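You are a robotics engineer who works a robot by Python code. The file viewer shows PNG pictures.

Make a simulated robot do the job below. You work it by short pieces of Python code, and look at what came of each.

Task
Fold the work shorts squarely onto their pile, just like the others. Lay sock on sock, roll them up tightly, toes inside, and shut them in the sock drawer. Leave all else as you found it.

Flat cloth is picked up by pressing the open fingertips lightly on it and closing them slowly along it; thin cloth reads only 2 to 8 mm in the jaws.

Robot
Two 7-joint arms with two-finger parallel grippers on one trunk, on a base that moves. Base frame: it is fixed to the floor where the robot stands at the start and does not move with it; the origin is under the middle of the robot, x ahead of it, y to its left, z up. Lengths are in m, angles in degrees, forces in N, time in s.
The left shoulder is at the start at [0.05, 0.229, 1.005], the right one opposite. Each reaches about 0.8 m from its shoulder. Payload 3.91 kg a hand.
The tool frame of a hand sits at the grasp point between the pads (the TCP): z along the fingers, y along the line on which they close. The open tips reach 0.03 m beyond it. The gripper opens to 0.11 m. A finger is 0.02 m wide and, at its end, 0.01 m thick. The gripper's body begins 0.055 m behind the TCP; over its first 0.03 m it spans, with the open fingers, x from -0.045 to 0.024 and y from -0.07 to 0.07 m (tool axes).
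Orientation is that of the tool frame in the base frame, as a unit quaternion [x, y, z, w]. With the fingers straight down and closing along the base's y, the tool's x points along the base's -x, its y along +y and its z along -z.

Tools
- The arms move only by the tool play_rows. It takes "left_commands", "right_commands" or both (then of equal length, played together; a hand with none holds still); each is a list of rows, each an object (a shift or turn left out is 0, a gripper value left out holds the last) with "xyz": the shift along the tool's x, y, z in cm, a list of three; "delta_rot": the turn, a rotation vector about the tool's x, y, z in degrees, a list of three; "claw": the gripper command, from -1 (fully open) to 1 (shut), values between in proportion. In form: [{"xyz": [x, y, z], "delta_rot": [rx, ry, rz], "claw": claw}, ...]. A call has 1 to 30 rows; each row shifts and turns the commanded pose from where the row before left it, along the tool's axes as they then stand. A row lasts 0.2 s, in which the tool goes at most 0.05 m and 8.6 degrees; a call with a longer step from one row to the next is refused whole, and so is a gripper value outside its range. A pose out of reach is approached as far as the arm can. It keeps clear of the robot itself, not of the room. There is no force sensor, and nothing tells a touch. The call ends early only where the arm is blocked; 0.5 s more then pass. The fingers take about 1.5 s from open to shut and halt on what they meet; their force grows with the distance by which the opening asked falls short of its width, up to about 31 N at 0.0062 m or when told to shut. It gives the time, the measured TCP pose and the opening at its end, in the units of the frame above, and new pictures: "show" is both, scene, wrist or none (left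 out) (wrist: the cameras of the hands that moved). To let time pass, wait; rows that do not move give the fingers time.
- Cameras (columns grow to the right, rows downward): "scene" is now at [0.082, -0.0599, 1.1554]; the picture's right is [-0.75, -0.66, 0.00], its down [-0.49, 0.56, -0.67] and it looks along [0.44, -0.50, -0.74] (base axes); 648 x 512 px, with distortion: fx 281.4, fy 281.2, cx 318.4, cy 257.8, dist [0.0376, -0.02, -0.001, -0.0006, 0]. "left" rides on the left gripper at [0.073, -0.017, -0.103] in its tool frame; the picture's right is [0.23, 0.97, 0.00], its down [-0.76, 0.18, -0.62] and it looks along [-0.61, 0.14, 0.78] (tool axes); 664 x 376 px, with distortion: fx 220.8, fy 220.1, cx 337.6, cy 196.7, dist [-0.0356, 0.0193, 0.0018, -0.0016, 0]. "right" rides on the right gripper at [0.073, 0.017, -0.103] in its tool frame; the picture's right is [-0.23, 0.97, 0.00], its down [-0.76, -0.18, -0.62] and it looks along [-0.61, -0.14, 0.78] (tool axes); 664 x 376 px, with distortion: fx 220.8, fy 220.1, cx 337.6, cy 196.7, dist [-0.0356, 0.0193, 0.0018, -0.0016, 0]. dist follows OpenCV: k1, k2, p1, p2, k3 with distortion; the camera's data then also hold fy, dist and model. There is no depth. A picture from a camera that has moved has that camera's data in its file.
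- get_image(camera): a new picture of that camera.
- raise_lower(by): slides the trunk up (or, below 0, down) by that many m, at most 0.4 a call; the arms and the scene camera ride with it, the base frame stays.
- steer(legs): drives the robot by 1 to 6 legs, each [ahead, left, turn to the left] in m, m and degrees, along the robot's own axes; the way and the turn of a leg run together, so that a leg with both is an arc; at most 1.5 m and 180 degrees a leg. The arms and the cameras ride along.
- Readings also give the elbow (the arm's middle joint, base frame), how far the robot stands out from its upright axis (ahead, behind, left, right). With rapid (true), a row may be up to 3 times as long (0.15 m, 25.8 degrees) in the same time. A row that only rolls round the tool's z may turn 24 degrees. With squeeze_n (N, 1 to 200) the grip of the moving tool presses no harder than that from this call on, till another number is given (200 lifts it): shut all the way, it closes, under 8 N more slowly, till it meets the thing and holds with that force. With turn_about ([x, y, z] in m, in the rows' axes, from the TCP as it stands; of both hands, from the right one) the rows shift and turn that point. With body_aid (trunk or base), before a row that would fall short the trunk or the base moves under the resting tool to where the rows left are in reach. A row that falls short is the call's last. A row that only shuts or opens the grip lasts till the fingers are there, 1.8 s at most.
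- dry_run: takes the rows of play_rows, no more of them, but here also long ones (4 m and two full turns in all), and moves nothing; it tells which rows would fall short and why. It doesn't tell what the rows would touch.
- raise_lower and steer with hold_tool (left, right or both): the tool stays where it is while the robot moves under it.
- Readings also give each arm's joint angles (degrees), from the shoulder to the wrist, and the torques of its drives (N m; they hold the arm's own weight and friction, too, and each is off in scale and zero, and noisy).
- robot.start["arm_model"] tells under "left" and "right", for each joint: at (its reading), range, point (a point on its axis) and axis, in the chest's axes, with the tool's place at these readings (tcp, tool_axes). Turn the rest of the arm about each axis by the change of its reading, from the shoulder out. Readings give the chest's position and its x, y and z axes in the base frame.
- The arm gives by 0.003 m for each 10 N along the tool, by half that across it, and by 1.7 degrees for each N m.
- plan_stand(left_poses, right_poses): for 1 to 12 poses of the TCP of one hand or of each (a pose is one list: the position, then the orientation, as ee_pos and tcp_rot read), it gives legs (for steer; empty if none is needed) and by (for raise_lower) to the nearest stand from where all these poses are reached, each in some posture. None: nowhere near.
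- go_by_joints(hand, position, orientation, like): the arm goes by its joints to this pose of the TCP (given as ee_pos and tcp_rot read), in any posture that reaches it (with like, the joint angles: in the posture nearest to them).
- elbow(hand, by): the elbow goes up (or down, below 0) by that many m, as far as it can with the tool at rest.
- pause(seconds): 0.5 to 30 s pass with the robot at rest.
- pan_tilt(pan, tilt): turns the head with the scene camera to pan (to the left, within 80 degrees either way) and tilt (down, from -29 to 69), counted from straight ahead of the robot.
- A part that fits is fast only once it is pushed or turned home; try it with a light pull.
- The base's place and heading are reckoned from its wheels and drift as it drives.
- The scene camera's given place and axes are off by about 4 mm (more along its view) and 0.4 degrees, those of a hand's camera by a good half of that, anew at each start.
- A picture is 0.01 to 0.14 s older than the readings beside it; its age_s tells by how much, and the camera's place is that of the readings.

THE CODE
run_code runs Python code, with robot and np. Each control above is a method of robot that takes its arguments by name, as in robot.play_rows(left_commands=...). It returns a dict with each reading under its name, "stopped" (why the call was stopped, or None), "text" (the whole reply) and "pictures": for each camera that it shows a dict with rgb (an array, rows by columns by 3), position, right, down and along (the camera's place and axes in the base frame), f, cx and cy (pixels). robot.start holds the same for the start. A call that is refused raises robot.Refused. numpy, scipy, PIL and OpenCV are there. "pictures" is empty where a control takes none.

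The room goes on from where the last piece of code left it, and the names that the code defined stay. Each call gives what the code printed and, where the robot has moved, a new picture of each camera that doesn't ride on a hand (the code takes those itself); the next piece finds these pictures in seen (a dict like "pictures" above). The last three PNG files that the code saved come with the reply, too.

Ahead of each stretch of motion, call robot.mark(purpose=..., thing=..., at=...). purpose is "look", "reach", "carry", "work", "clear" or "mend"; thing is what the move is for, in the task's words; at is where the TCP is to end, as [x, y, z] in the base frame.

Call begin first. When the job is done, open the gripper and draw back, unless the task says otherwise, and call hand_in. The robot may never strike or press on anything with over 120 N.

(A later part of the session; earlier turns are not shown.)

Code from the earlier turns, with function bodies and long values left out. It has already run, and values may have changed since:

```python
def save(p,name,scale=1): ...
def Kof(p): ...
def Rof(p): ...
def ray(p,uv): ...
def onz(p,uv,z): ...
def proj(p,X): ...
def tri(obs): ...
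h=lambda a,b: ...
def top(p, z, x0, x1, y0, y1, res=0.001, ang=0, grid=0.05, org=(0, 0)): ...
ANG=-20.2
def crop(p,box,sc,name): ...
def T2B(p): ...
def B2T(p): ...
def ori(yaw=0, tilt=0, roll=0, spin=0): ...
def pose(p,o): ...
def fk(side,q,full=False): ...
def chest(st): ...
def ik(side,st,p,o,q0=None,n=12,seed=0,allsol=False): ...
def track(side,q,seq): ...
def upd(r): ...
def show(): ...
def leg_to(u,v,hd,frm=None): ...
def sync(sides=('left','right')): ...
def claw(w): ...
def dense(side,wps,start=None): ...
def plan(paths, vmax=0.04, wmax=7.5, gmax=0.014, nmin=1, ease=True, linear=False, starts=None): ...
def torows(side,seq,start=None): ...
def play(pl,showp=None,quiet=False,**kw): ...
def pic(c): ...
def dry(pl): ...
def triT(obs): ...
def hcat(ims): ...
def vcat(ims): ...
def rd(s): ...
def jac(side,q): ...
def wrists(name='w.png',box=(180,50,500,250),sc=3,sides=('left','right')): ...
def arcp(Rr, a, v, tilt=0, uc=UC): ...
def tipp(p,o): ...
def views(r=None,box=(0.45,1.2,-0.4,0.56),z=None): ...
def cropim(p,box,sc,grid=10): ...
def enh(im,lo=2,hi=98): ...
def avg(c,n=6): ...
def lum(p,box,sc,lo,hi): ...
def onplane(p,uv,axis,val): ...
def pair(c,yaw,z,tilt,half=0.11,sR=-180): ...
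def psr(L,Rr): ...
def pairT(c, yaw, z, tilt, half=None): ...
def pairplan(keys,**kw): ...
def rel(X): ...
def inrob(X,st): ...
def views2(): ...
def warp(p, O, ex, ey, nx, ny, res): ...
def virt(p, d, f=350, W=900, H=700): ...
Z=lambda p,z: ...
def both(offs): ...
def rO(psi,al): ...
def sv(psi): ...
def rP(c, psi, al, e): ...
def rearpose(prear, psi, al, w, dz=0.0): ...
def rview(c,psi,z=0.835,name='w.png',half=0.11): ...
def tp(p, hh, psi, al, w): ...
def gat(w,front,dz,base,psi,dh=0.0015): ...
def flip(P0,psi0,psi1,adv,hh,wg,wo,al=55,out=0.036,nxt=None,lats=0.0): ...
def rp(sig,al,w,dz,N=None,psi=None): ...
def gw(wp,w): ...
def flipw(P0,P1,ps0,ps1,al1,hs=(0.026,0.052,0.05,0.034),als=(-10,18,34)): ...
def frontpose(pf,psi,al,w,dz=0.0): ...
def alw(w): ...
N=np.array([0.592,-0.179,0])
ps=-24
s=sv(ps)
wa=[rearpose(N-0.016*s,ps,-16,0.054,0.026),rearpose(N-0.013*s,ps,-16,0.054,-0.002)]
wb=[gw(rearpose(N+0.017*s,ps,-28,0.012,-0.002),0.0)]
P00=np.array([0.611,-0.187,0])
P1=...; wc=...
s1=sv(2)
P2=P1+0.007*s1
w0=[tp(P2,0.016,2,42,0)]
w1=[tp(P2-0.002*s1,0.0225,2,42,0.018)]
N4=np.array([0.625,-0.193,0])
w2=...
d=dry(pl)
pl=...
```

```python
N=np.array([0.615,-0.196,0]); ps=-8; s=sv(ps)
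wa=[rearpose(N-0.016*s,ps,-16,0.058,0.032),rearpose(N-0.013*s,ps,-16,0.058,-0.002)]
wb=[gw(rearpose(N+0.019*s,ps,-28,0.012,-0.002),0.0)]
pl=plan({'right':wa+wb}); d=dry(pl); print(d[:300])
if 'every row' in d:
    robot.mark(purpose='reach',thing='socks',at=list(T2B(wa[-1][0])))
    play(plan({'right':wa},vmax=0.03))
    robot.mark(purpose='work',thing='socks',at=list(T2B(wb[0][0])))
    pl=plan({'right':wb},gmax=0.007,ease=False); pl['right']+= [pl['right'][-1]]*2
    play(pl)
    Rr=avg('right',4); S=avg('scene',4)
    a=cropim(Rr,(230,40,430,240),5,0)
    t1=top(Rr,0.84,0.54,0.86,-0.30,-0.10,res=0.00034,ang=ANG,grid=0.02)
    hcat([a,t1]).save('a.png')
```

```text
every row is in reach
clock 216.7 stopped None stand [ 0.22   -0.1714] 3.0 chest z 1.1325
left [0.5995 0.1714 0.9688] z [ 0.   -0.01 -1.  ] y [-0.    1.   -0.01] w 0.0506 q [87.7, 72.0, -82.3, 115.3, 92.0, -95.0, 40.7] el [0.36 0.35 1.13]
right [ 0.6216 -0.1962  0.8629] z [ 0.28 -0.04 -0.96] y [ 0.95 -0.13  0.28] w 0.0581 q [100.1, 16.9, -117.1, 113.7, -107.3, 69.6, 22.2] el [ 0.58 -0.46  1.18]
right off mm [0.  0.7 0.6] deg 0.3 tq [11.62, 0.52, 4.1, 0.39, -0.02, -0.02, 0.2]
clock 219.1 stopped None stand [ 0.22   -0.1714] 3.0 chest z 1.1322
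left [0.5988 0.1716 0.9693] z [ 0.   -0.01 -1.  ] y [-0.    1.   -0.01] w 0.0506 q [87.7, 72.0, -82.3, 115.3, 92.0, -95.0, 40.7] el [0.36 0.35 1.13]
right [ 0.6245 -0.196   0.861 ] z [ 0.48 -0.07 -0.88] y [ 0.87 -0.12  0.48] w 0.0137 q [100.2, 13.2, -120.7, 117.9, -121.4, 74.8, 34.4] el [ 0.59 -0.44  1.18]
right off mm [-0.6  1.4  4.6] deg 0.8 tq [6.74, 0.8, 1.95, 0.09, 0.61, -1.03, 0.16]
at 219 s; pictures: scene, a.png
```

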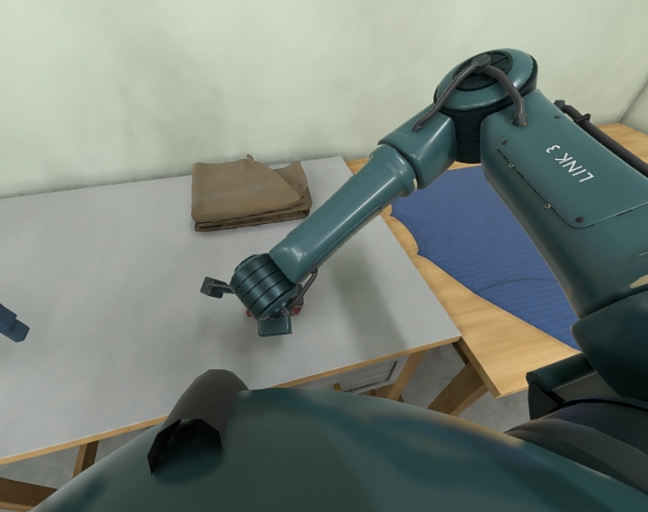

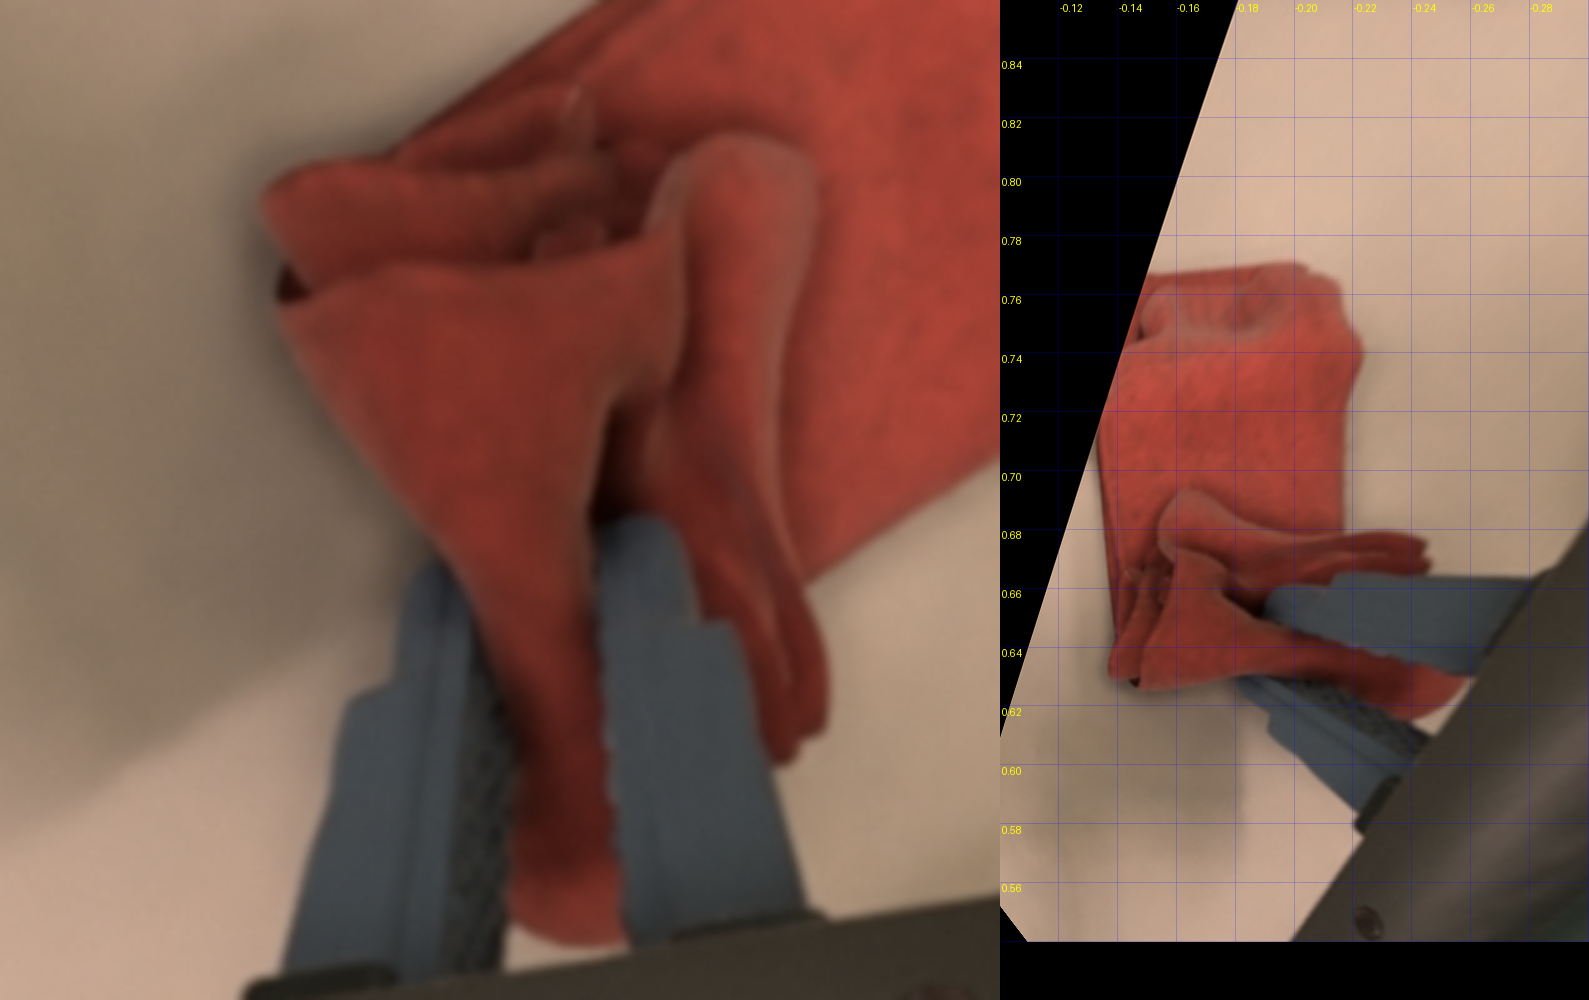

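```python
P00=np.array([0.639,-0.198,0])
for back,ale in ((0.03,46),(0.04,48),(0.04,46),(0.04,43),(0.05,43)):
    b=np.array([-back,0,0]); P0=P00+b; P1=P0+0.064*sv(5)
    wc=[tp(P0,0.016,ps,-22,0)]+flipw(P0,P1,ps,1,ale,hs=(0.030,0.040,0.036,0.023),als=(-6,17,34))
    pl=plan({'right':wc+[tp(P1+0.026*sv(1),0.048,1,ale-2,0.035)]}); d=dry(pl); print(back,ale,d[:200])
    if 'every row' in d: break
if 'every row' in d:
    robot.mark(purpose='work',thing='socks',at=list(T2B(wc[-1][0])))
    play(plan({'right':wc},vmax=0.025,wmax=7))
    Rr=avg('right',4); S=avg('scene',4)
    a=cropim(Rr,(230,40,430,240),5,0)
    t1=top(S,0.84,0.52,0.84,-0.30,-0.10,res=0.00034,ang=ANG,grid=0.02)
    hcat([a,t1]).save('a.png')
    top(Rr,0.829,0.52,0.84,-0.30,-0.10,res=0.00034,ang=ANG,grid=0.02).save('t.png')
```

```text
0.03 46 right hand would fall short: row 12 (row 12: joint 3, 6 at its end (1 is at the shoulder); short by 0.005 m and 0.0 degrees; no clear posture reaches the last pose from here; it does with the base 0.1
0.04 48 every row is in reach
clock 222.2 stopped None stand [ 0.22   -0.1714] 3.0 chest z 1.1263
left [0.5994 0.1712 0.9691] z [ 0.   -0.01 -1.  ] y [-0.    1.   -0.01] w 0.0506 q [88.4, 71.9, -81.9, 115.2, 92.6, -95.9, 40.7] el [0.36 0.35 1.13]
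right [ 0.6849 -0.191   0.868 ] z [-0.74 -0.01 -0.67] y [ 0.67  0.01 -0.74] w 0.011 q [81.0, -2.8, -105.3, 32.0, -53.3, 113.2, -50.9] el [ 0.59 -0.35  1.07]
right off mm [-0.2  1.1 -0.4] deg 0.4 tq [15.62, -0.16, 2.77, -0.83, 0.35, 0.54, 0.09]
at 223 s; pictures: scene, a.png, t.png
```

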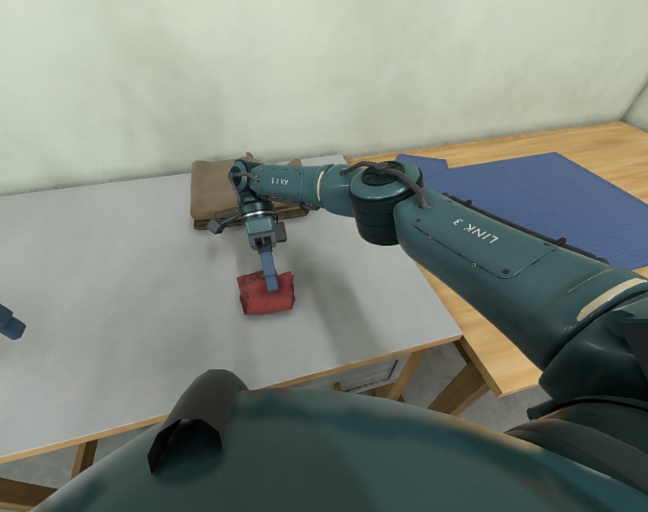

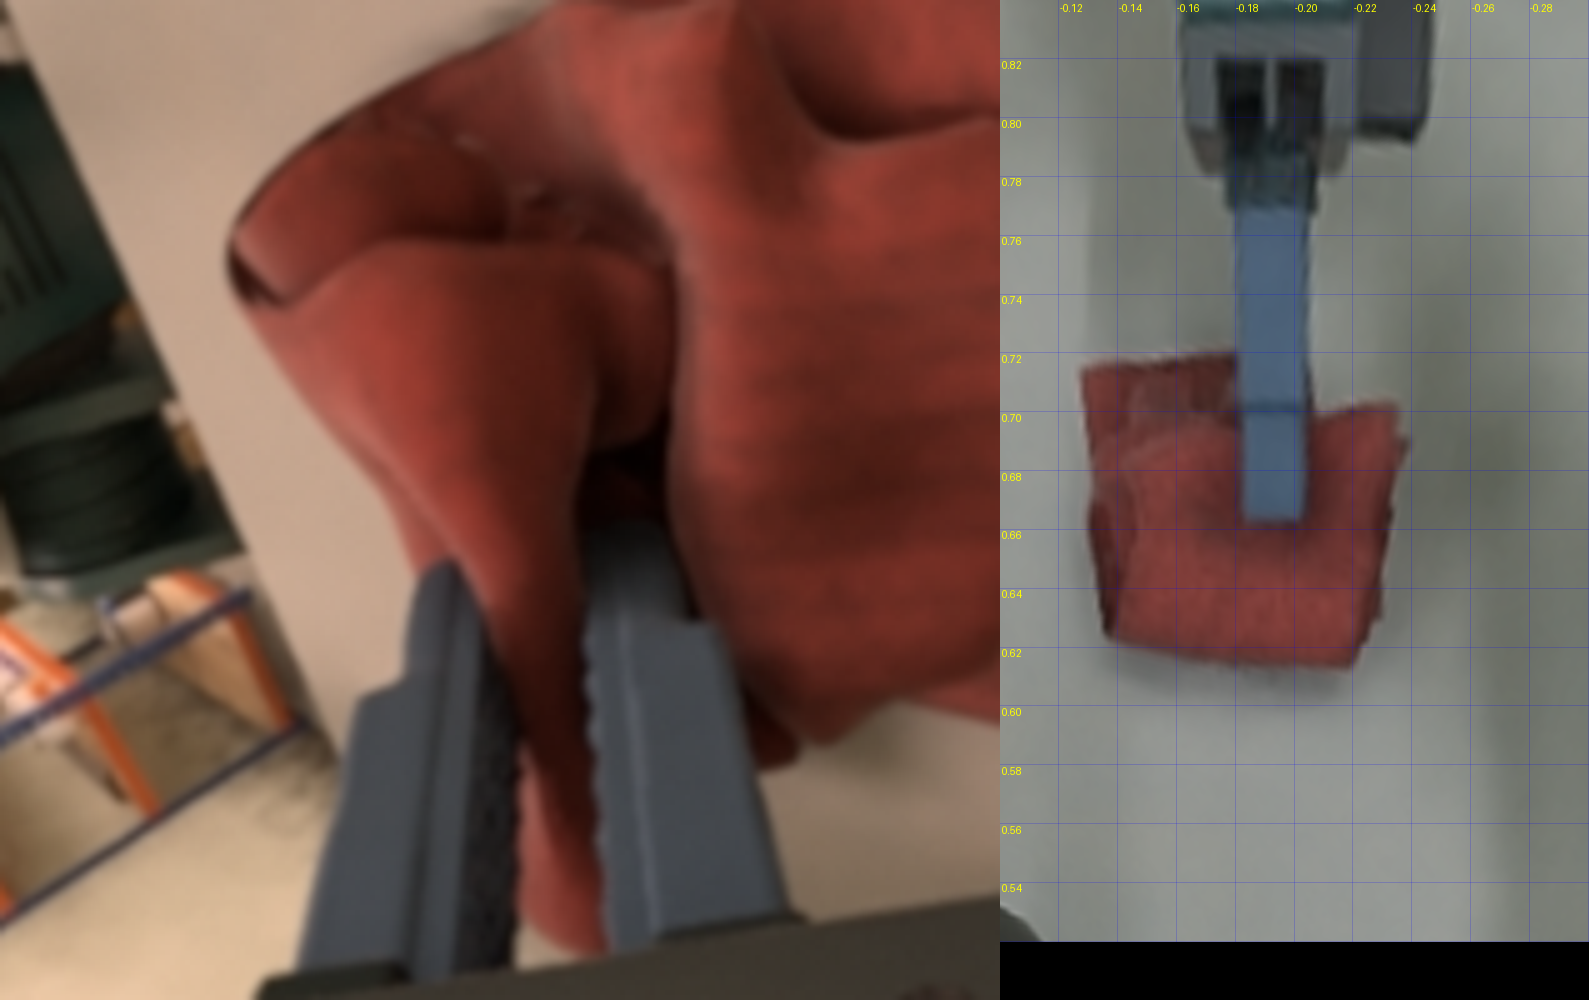

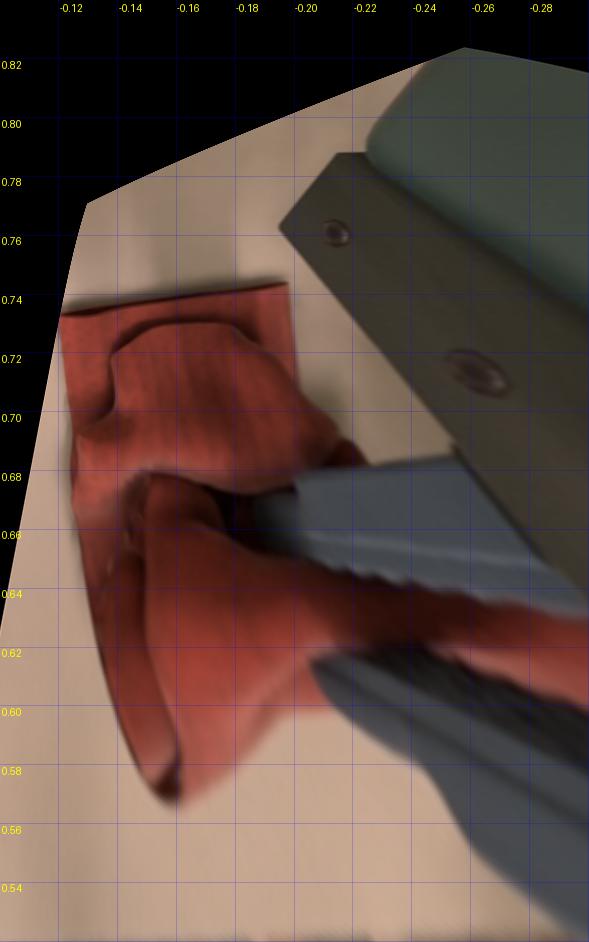

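```python
s1=sv(1); P2=P1-0.014*s1
w0=[tp(P2,0.021,1,48,0)]
w1=[tp(P2-0.004*s1,0.028,1,48,0.028)]
N5=np.array([0.607,-0.18,0])
w2=[tp(P2+0.022*s1,0.05,1,45,0.03),tp(P2+0.022*s1,0.08,1,28,0.038),tp(P2-0.012*s1,0.09,0,5,0.052),tp(N5+0.018*s1,0.078,0,-16,0.06)]
pl=plan({'right':w0+w1+w2}); d=dry(pl); print(d[:300])
if 'every row' in d:
    robot.mark(purpose='work',thing='socks',at=list(T2B(w0[0][0])))
    play(plan({'right':w0},vmax=0.008,ease=False),quiet=True)
    Sb=avg('scene',3)
    robot.mark(purpose='clear',thing='socks',at=list(T2B(w2[1][0])))
    pl=plan({'right':w1},gmax=0.007,ease=False); pl['right']+=[pl['right'][-1]]; play(pl,quiet=True)
    Sa=avg('scene',3)
    robot.mark(purpose='reach',thing='socks',at=list(T2B(w2[-1][0])))
    play(plan({'right':w2},vmax=0.03))
    Rr=avg('right',4); S=avg('scene',4)
    a=cropim(Rr,(270,30,470,230),5,0)
    t1=top(Rr,0.845,0.54,0.86,-0.30,-0.10,res=0.00034,ang=ANG,grid=0.02)
    hcat([a,t1]).save('a.png')
    hcat([top(p,0.845,0.54,0.80,-0.28,-0.10,res=0.00034,ang=ANG,grid=0.02) for p in (Sb,Sa,S)]).save('t.png')
    print(B2T(Rr['position']))
```

```text
every row is in reach
clock 227.3 stopped None stand [ 0.22   -0.1714] 3.0 chest z 1.1259
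left [0.5995 0.1713 0.9691] z [ 0.   -0.01 -1.  ] y [-0.    1.   -0.01] w 0.0506 q [88.5, 71.9, -81.9, 115.2, 92.7, -95.9, 40.7] el [0.36 0.35 1.13]
right [ 0.6166 -0.1784  0.9307] z [ 0.27 -0.   -0.96] y [0.96 0.   0.27] w 0.0599 q [109.3, 17.1, -111.3, 115.5, -95.7, 71.4, 11.2] el [ 0.57 -0.46  1.22]
right off mm [-0.1  1.2 -1.4] deg 0.4 tq [12.26, 1.65, 5.44, -1.15, -0.21, 0.02, 0.12]
[ 0.6063 -0.1046  1.0342]
at 227 s; pictures: scene, a.png, t.png
```

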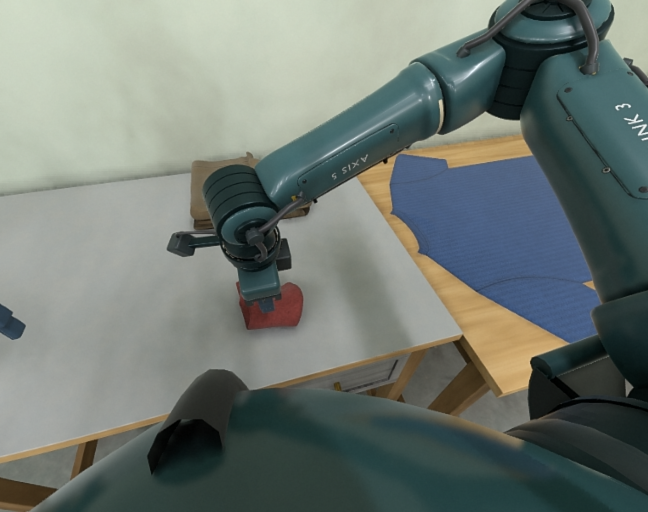

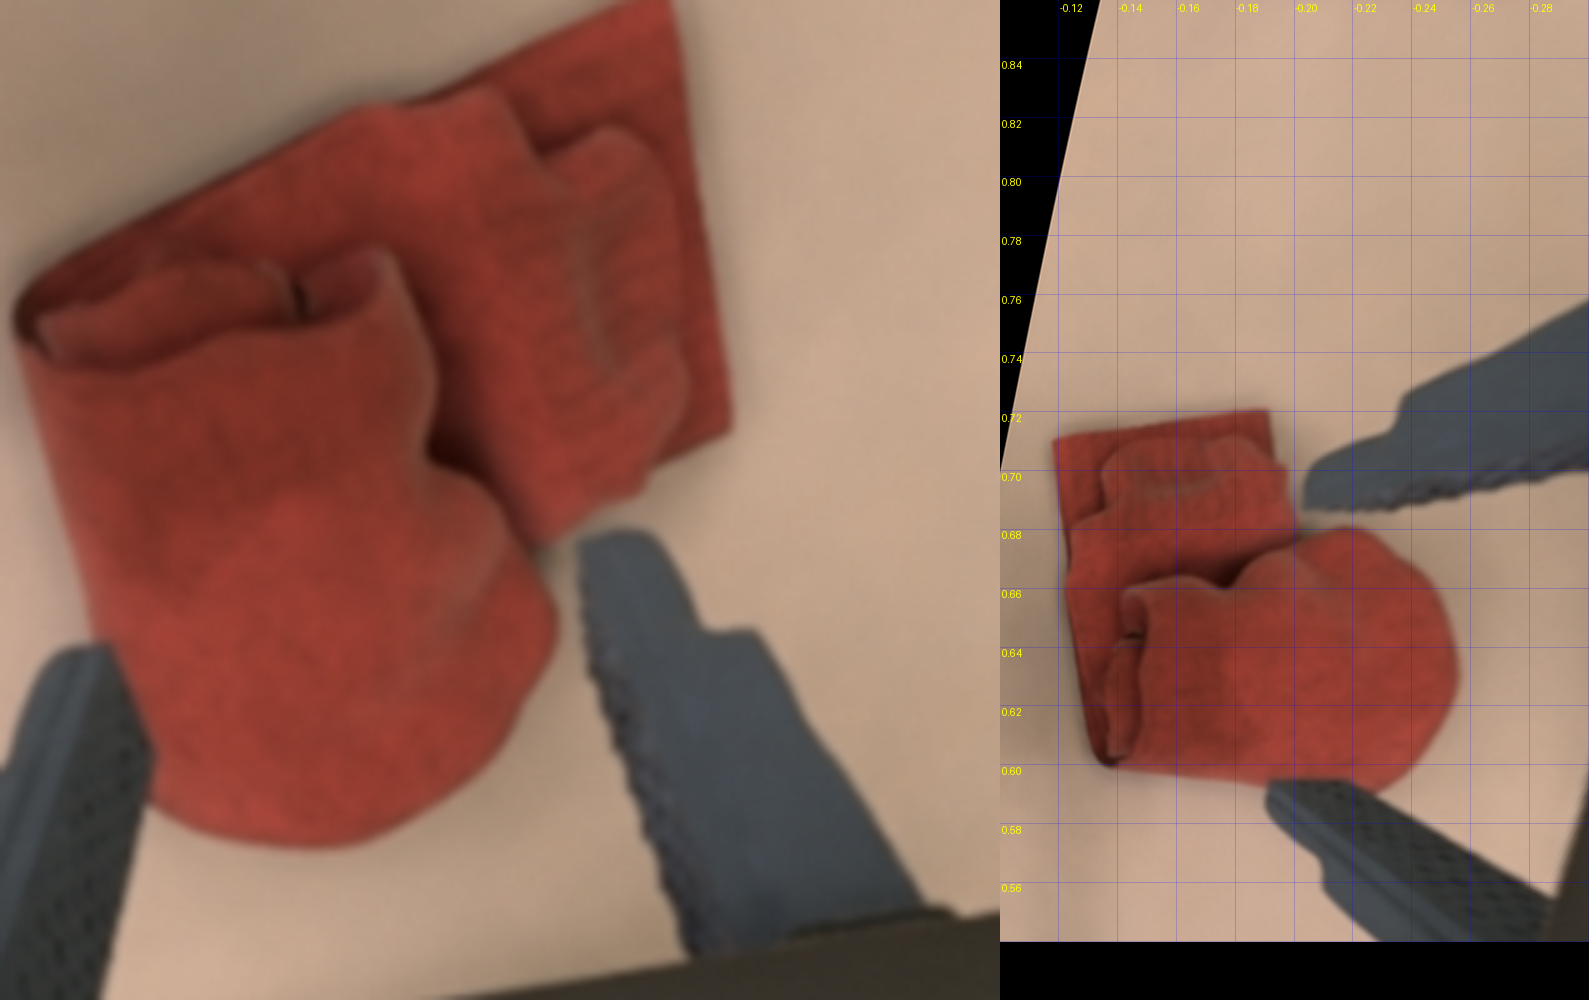

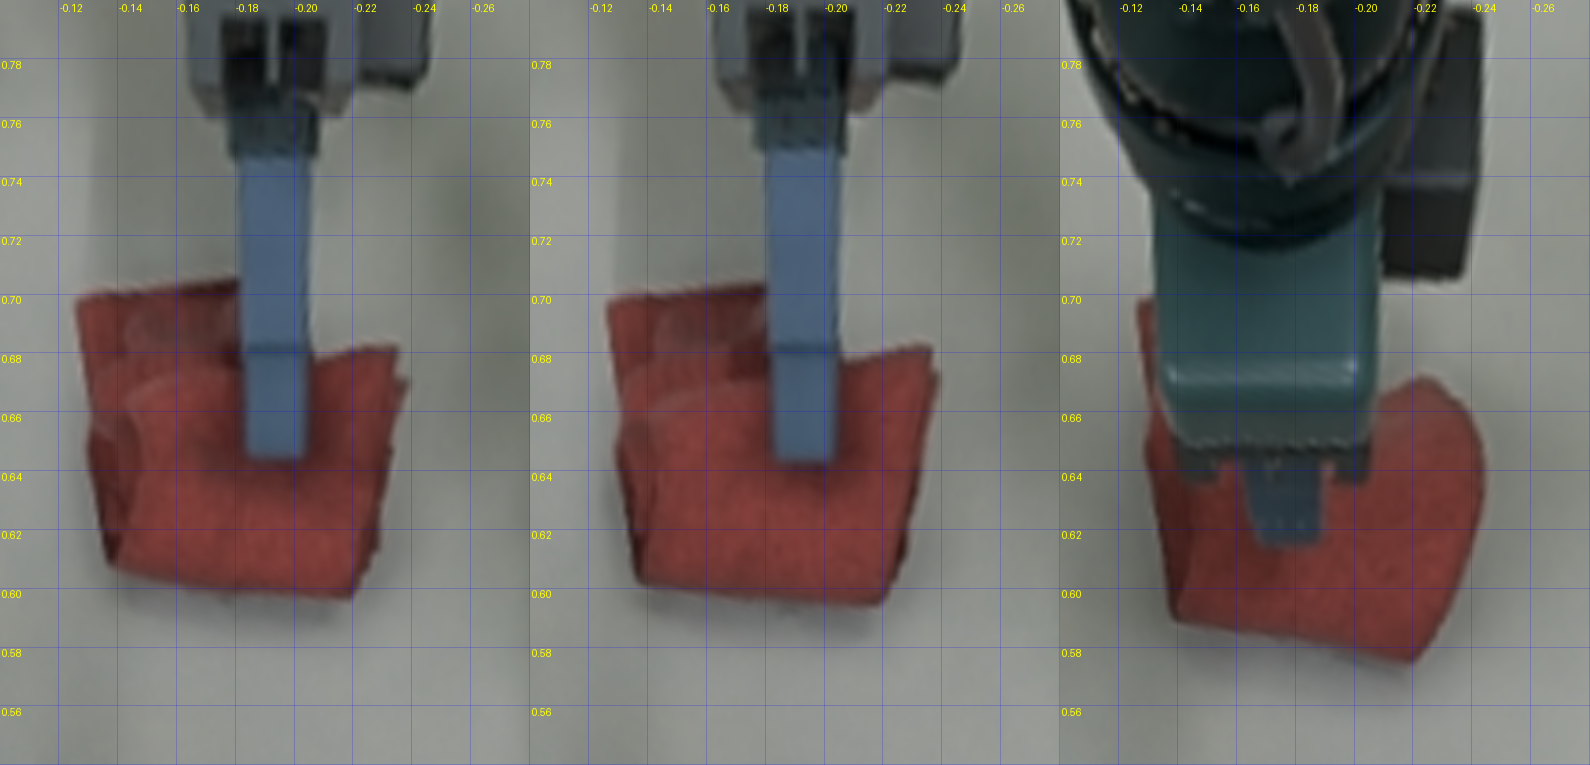

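```python
N=np.array([0.587,-0.181,0]); ps=-4; s=sv(ps)
wa=[rearpose(N-0.015*s,ps,-18,0.046,0.032),rearpose(N-0.012*s,ps,-18,0.044,-0.0015)]
wb=[gw(rearpose(N+0.011*s,ps,-24,0.007,-0.0015),0.0)]
pl=plan({'right':wa+wb}); d=dry(pl); print(d[:300])
if 'every row' in d:
    robot.mark(purpose='reach',thing='socks',at=list(T2B(wa[-1][0])))
    play(plan({'right':wa},vmax=0.03))
    robot.mark(purpose='work',thing='socks',at=list(T2B(wb[0][0])))
    pl=plan({'right':wb},gmax=0.007,ease=False); pl['right']+= [pl['right'][-1]]*2
    play(pl)
    Rr=avg('right',4); S=avg('scene',4)
    a=cropim(Rr,(230,40,430,240),5,0)
    t1=top(Rr,0.84,0.54,0.86,-0.30,-0.10,res=0.00034,ang=ANG,grid=0.02)
    hcat([a,t1]).save('a.png')
```

```text
every row is in reach
clock 228.6 stopped None stand [ 0.22   -0.1714] 3.0 chest z 1.1266
left [0.5994 0.1713 0.9688] z [ 0.   -0.01 -1.  ] y [-0.    1.   -0.01] w 0.0506 q [88.4, 71.9, -81.9, 115.2, 92.6, -95.8, 40.7] el [0.36 0.35 1.13]
right [ 0.586  -0.1799  0.862 ] z [ 0.32 -0.02 -0.95] y [ 0.95 -0.07  0.32] w 0.0445 q [102.9, 12.1, -118.6, 119.5, -109.6, 69.5, 29.0] el [ 0.59 -0.43  1.19]
right off mm [-0.7  1.   0.4] deg 0.5 tq [10.52, 1.45, 3.11, 0.64, 0.21, 0.02, 0.23]
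clock 230.6 stopped None stand [ 0.22   -0.1714] 3.0 chest z 1.1265
left [0.5987 0.1714 0.9692] z [ 0.   -0.01 -1.  ] y [-0.    1.   -0.01] w 0.0506 q [88.4, 71.9, -81.9, 115.2, 92.6, -95.8, 40.7] el [0.36 0.35 1.13]
right [ 0.5875 -0.1794  0.8599] z [ 0.41 -0.03 -0.91] y [ 0.91 -0.06  0.41] w 0.0065 q [102.9, 9.9, -120.3, 121.2, -116.2, 72.2, 35.1] el [ 0.59 -0.42  1.18]
right off mm [-1.5  1.8  4. ] deg 0.4 tq [8.64, 1.46, 1.09, -0.79, 0.17, -0.05, 0.18]
at 231 s; pictures: scene, a.png
```

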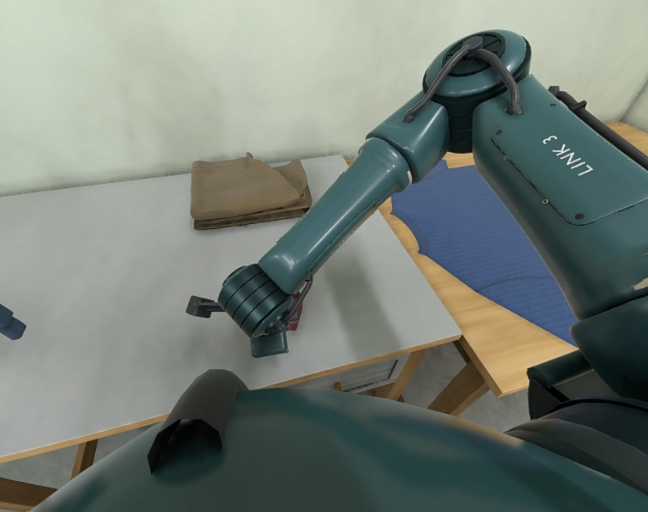

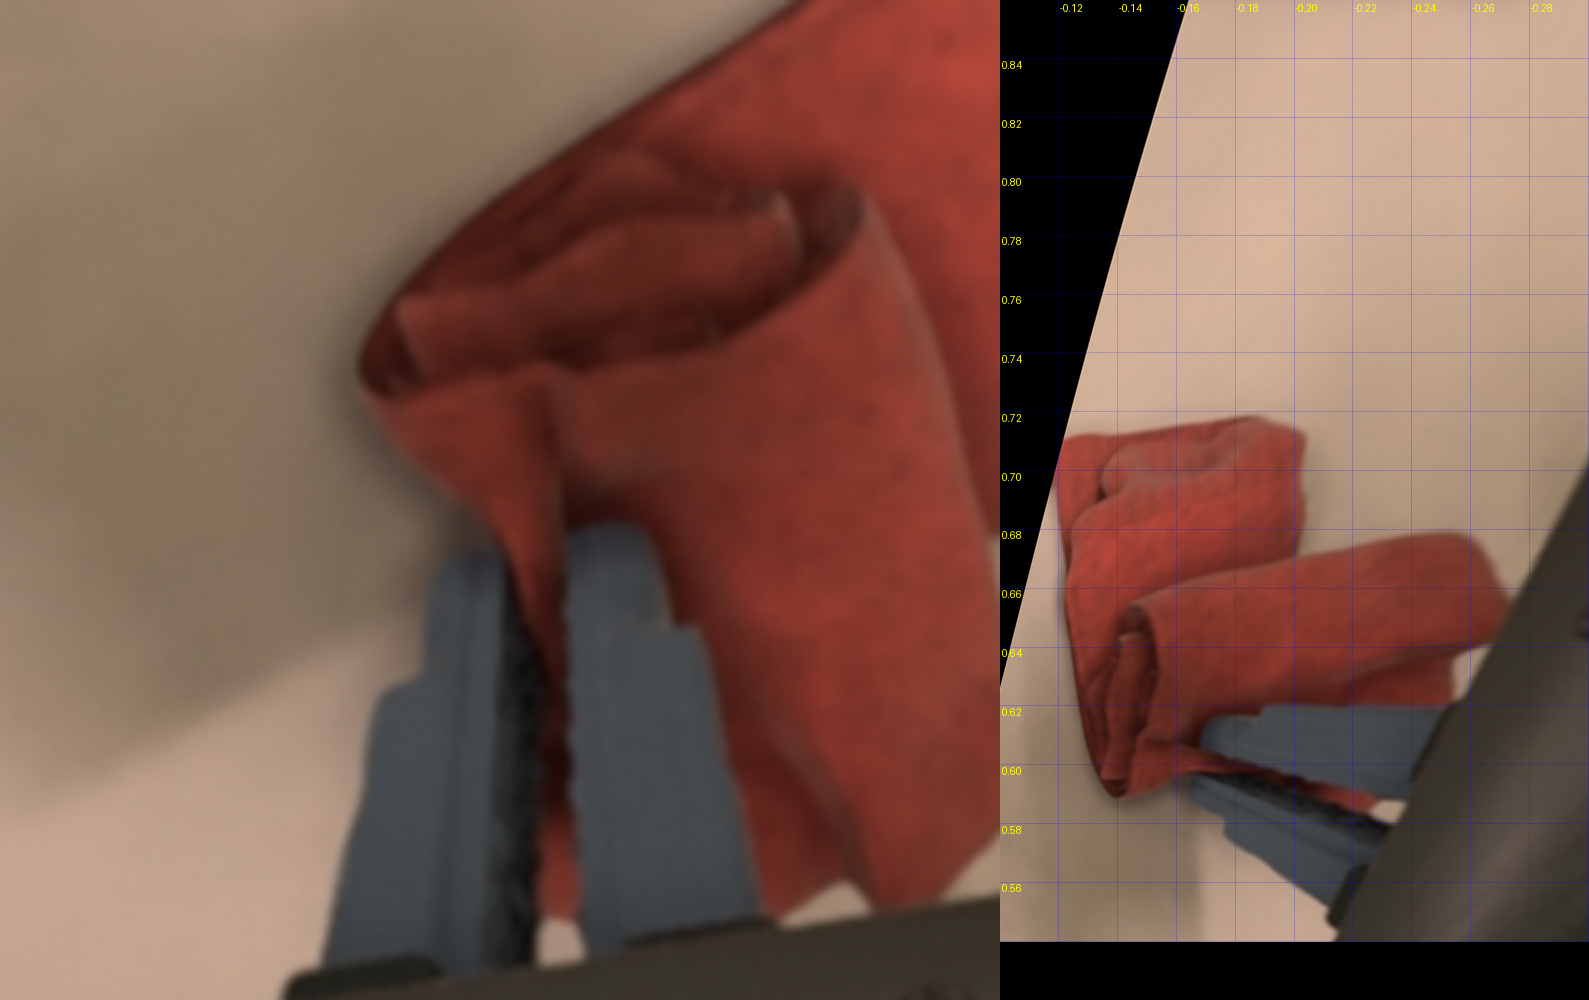

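```python
P00=np.array([0.600,-0.181,0])
for back,ale in ((0,36),(0,33),(0,30),(0.015,33),(0.03,36)):
    b=np.array([-back,0,0]); P0=P00+b; P1=P0+0.104*sv(9)
    wc=([tp(P0,0.014,ps,-20,0)] if back else [])+flipw(P0,P1,ps,2,ale,hs=(0.030,0.050,0.046,0.032),als=(-10,10,ale-9))
    pl=plan({'right':wc+[tp(P1+0.012*sv(2),0.022,2,ale,0.0),tp(P1+0.025*sv(2),0.05,2,ale-3,0.025)]}); d=dry(pl); print(back,ale,d[:200])
    if 'every row' in d: break
if 'every row' in d:
    robot.mark(purpose='work',thing='socks',at=list(T2B(wc[-1][0])))
    play(plan({'right':wc},vmax=0.022,wmax=7))
    Rr=avg('right',4); S=avg('scene',4)
    a=cropim(Rr,(230,10,460,240),4.3,0)
    t1=top(S,0.84,0.54,0.86,-0.28,-0.08,res=0.00034,ang=ANG,grid=0.02)
    hcat([a,t1]).save('a.png')
    top(Rr,0.826,0.54,0.86,-0.28,-0.08,res=0.00034,ang=ANG,grid=0.02).save('t.png')
```

```text
0 36 right hand would fall short: row 9 (row 9: the arm is stretched; short by 0.01 m and 0.0 degrees; no clear posture reaches the last pose from here; it does with the base 0.1 m ahead and 0.0 to the lef
0 33 every row is in reach
clock 233.1 stopped None stand [ 0.22   -0.1714] 3.0 chest z 1.1264
left [0.5994 0.1715 0.9688] z [ 0.   -0.01 -1.  ] y [-0.    1.   -0.01] w 0.0506 q [88.4, 71.9, -81.9, 115.2, 92.6, -95.8, 40.7] el [0.36 0.35 1.13]
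right [ 0.7187 -0.1632  0.882 ] z [-0.55 -0.02 -0.84] y [ 0.84  0.03 -0.55] w 0.0043 q [85.6, -5.7, -105.3, 32.1, -59.2, 104.7, -51.1] el [ 0.58 -0.33  1.1 ]
right off mm [-0.4  1.  -0.5] deg 0.2 tq [16.63, 0.39, 2.41, -1.13, 0.18, 0.42, 0.12]
at 233 s; pictures: scene, a.png, t.png
```

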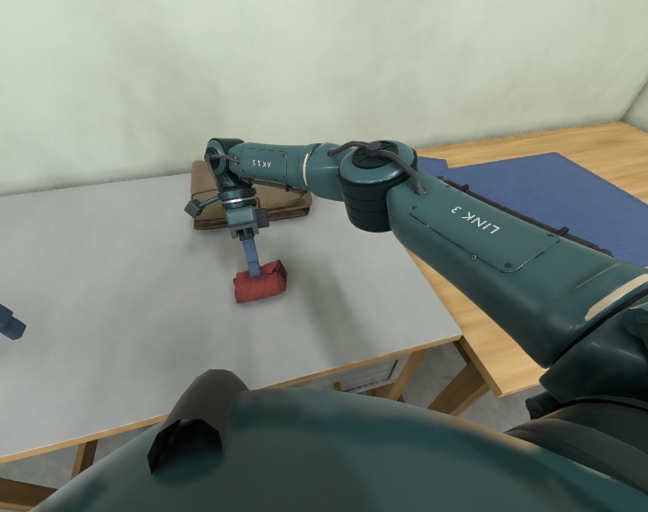

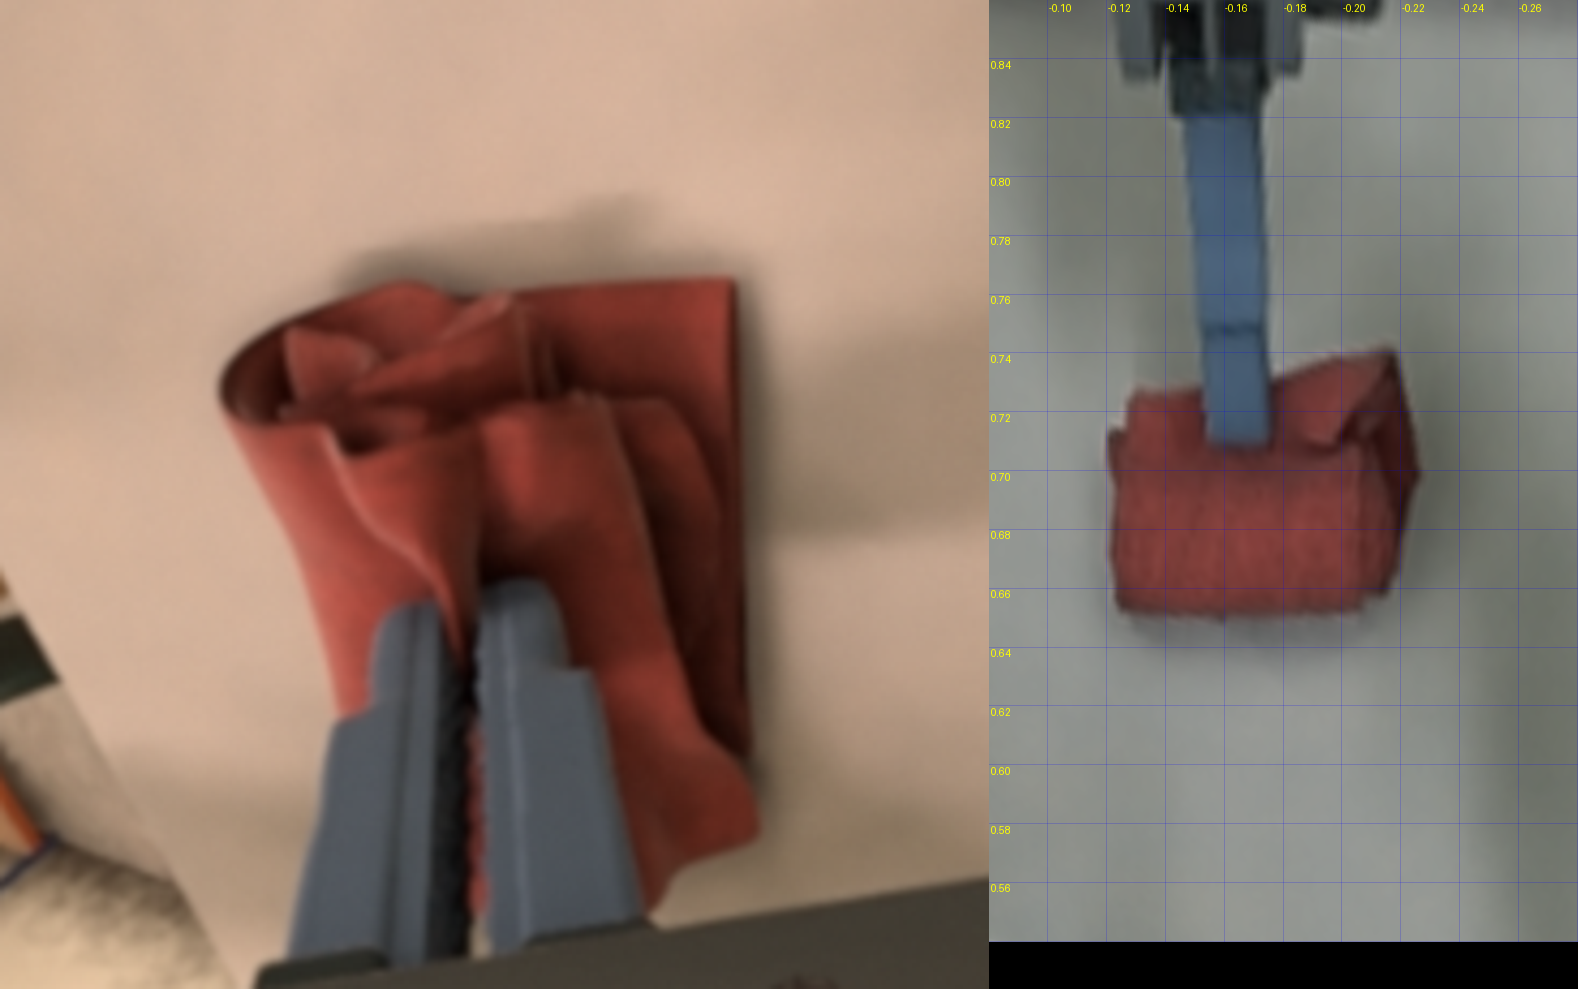

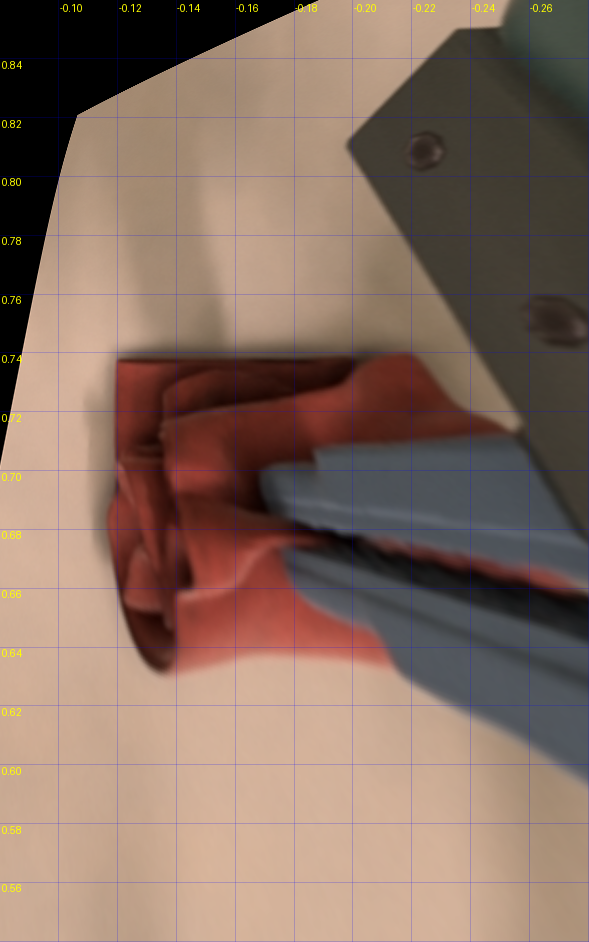

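```python
s1=sv(2)
for al2 in (26,22,18,14):
    P2=P1+0.028*s1
    w0=[tp(P1+0.016*s1,0.029,2,(33+al2)/2,0),tp(P2,0.019,2,al2,0)]
    w1=[tp(P2+0.003*s1,0.022,2,al2,0.016)]
    w2=[tp(P2+0.012*s1,0.045,2,al2-5,0.02),tp(P2+0.006*s1,0.075,1,8,0.04),tp([0.705,-0.172,0],0.085,0,0,0.095)]
    pl=plan({'right':w0+w1+w2}); d=dry(pl); print(al2,d[:200])
    if 'every row' in d: break
if 'every row' in d:
    robot.mark(purpose='work',thing='socks',at=list(T2B(w0[-1][0])))
    play(plan({'right':w0},vmax=0.01,ease=False),quiet=True)
    Sb=avg('scene',3); Rb=avg('right',2)
    robot.mark(purpose='clear',thing='socks',at=list(T2B(w2[1][0])))
    pl=plan({'right':w1},gmax=0.007,ease=False); pl['right']+=[pl['right'][-1]]; play(pl,quiet=True)
    Sa=avg('scene',3)
    robot.mark(purpose='reach',thing='socks',at=list(T2B(w2[-1][0])))
    play(plan({'right':w2},vmax=0.025))
    Rr=avg('right',4); S=avg('scene',4)
    a=cropim(Rr,(230,30,430,230),5,0)
    t1=top(Rr,0.845,0.56,0.82,-0.28,-0.08,res=0.00034,ang=ANG,grid=0.02)
    hcat([a,t1]).save('a.png')
    hcat([top(p,0.845,0.56,0.82,-0.26,-0.08,res=0.00034,ang=ANG,grid=0.02) for p in (Sb,Sa,S)]).save('t.png')
    print(B2T(Rr['position']))
```

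```text
26 every row is in reach
clock 237.6 stopped None stand [ 0.22   -0.1714] 3.0 chest z 1.1265
left [0.5993 0.1715 0.9689] z [ 0.   -0.01 -1.  ] y [-0.    1.   -0.01] w 0.0506 q [88.4, 71.9, -81.9, 115.2, 92.6, -95.8, 40.7] el [0.36 0.35 1.13]
right [ 0.7045 -0.1711  0.9394] z [ 0. -0. -1.] y [1. 0. 0.] w 0.0952 q [104.6, 13.1, -109.6, 83.9, -73.7, 76.0, -20.9] el [ 0.58 -0.44  1.2 ]
right off mm [-0.5  0.9 -0.9] deg 0.2 tq [14.92, 1.49, 5.62, -1.69, 0.0, -0.06, 0.19]
[ 0.7231 -0.0975  1.0428]
at 238 s; pictures: scene, a.png, t.png
```

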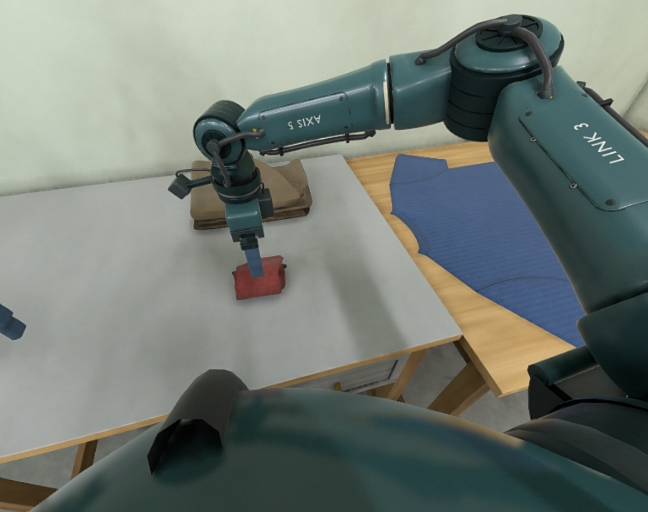

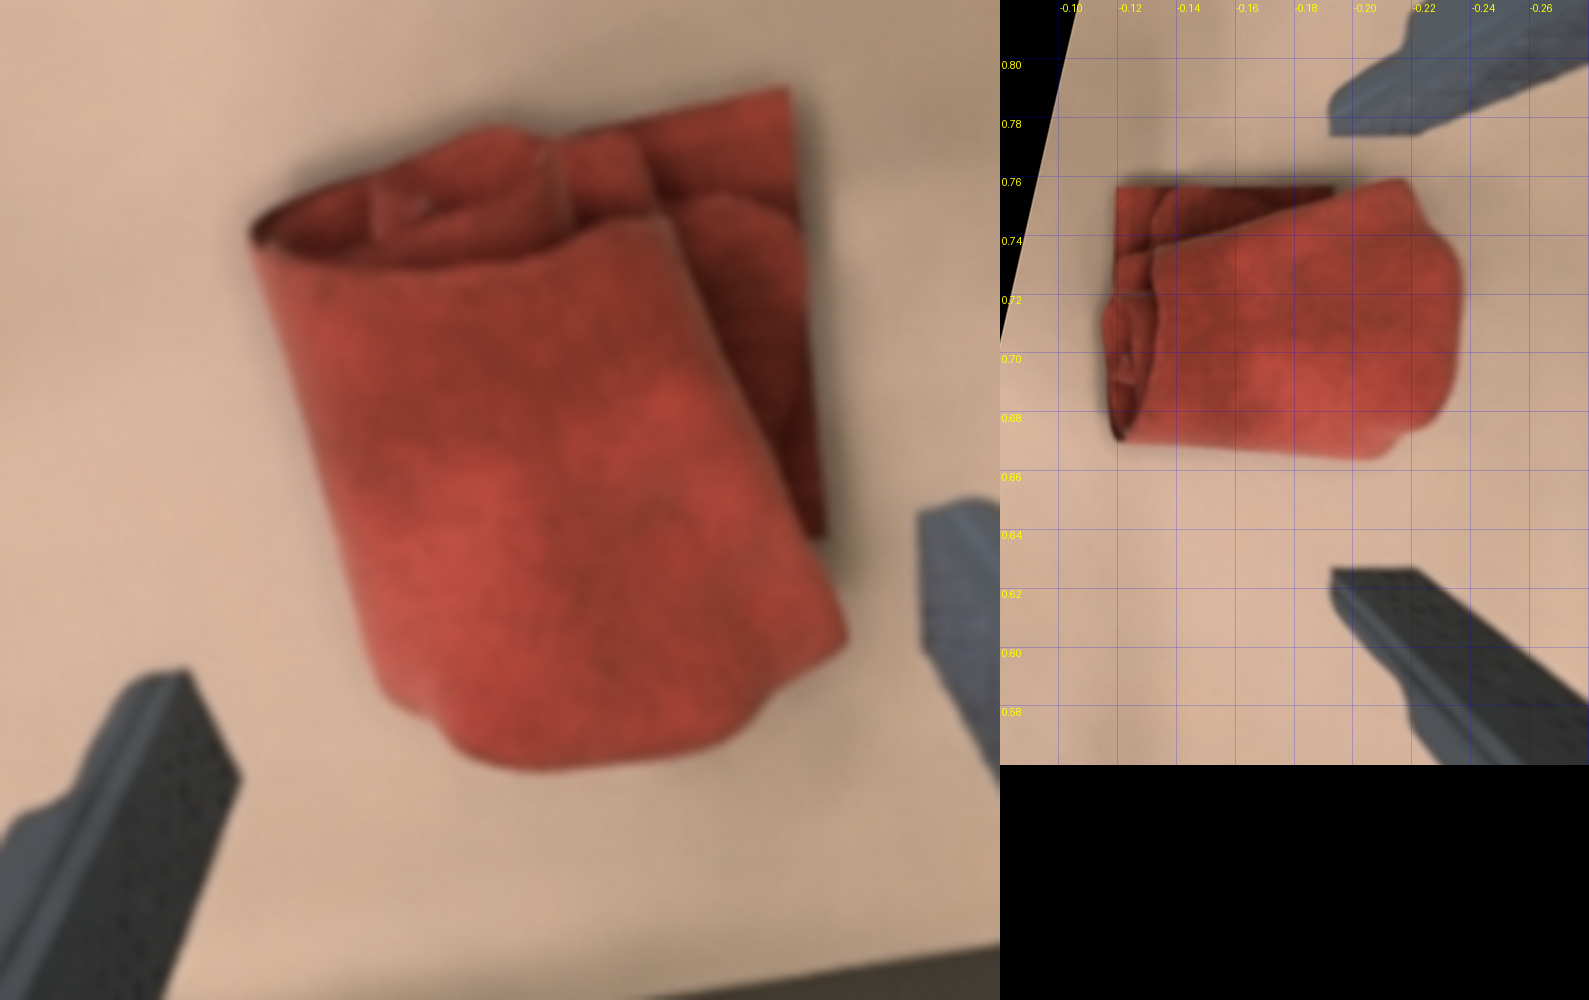

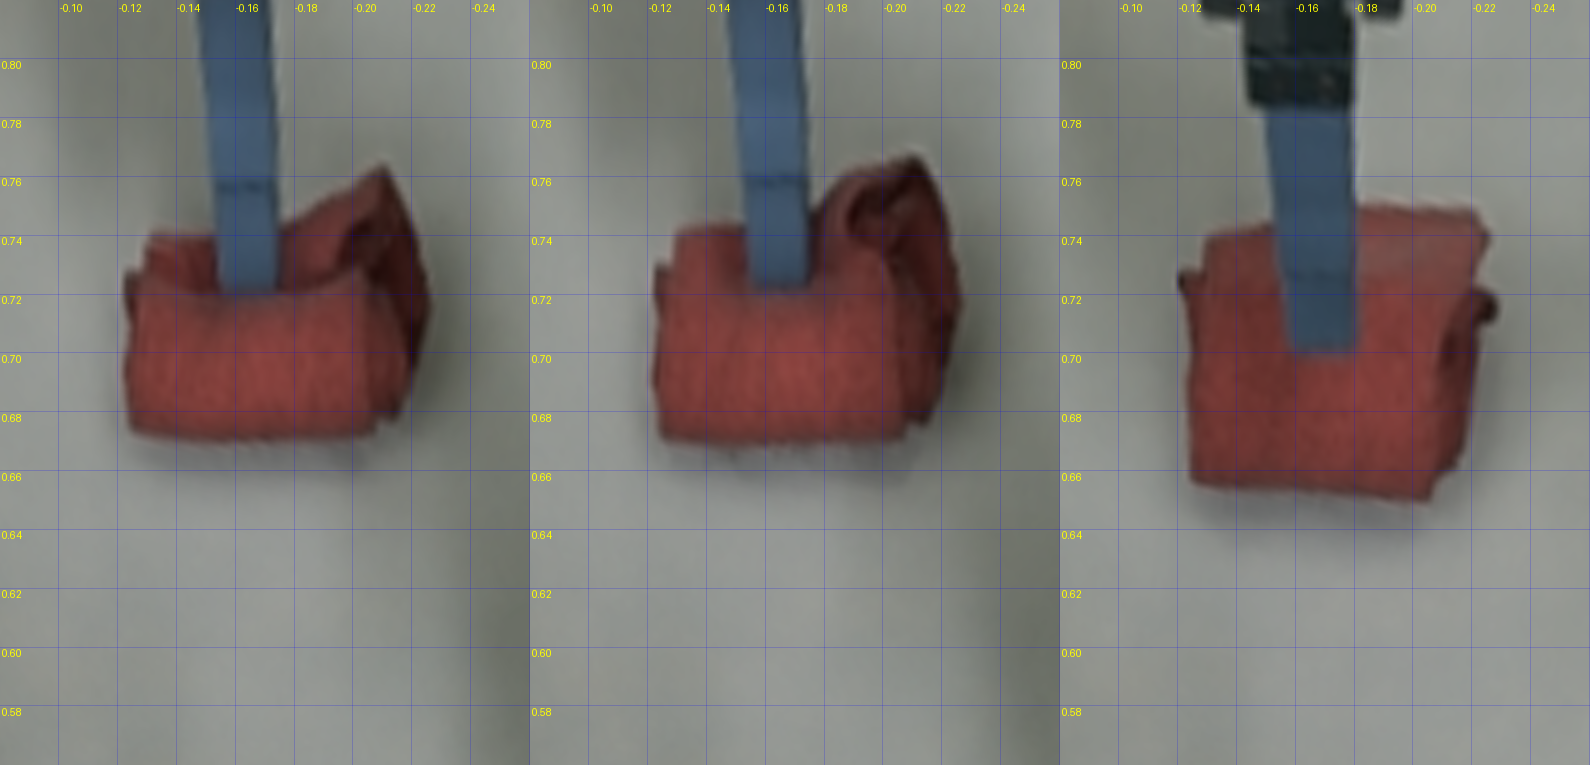

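```python
PF=np.array([0.7425,-0.158,0]); ps=10
def alw2(w,a0): return float(np.degrees(np.arcsin(min(np.sin(np.radians(a0)),0.0062/(w+0.01)))))
for a0 in (25,22,18):
    wa=[frontpose(PF+0.016*sv(ps),ps,a0-6,0.012,0.05),frontpose(PF+0.007*sv(ps),ps,a0,0.004,0.014),frontpose(PF,ps,a0,0.004,0.0005)]
    wb=[frontpose(PF,ps,alw2(w,a0),w,0.0005) for w in (0.012,0.02,0.03,0.04)]
    pl=plan({'right':wa+wb}); d=dry(pl); print(a0,d[:200])
    if 'every row' in d: break
if 'every row' in d:
    robot.mark(purpose='reach',thing='socks',at=list(T2B(wa[-1][0])))
    pl=plan({'right':wa},vmax=0.02,gmax=0.016); play(pl)
    Rr=avg('right',3); S=avg('scene',3)
    a=cropim(Rr,(200,30,430,230),5,0)
    t1=top(Rr,0.828,0.58,0.82,-0.26,-0.08,res=0.00034,ang=ANG,grid=0.02)
    hcat([a,t1]).save('a.png')
```

```text
25 right hand would fall short: row 7 (row 7: the arm is stretched; short by 0.013 m and 2.0 degrees; another posture of the arm reaches the last pose; with body_aid the robot looks for a place from whic
22 every row is in reach
clock 240.0 stopped None stand [ 0.2199 -0.1714] 3.0 chest z 1.1265
left [0.5991 0.1714 0.9689] z [ 0.   -0.01 -1.  ] y [-0.    1.   -0.01] w 0.0506 q [88.4, 71.9, -81.9, 115.2, 92.6, -95.8, 40.7] el [0.36 0.35 1.13]
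right [ 0.7511 -0.1559  0.8584] z [-0.37 -0.07 -0.93] y [ 0.91  0.16 -0.37] w 0.0041 q [84.7, -10.8, -108.6, 24.7, -66.0, 97.5, -62.6] el [ 0.58 -0.31  1.09]
right off mm [-0.6  0.4  1. ] deg 0.3 tq [13.94, 0.85, 1.46, -0.83, -0.07, -0.36, 0.24]
at 240 s; pictures: scene, a.png
```

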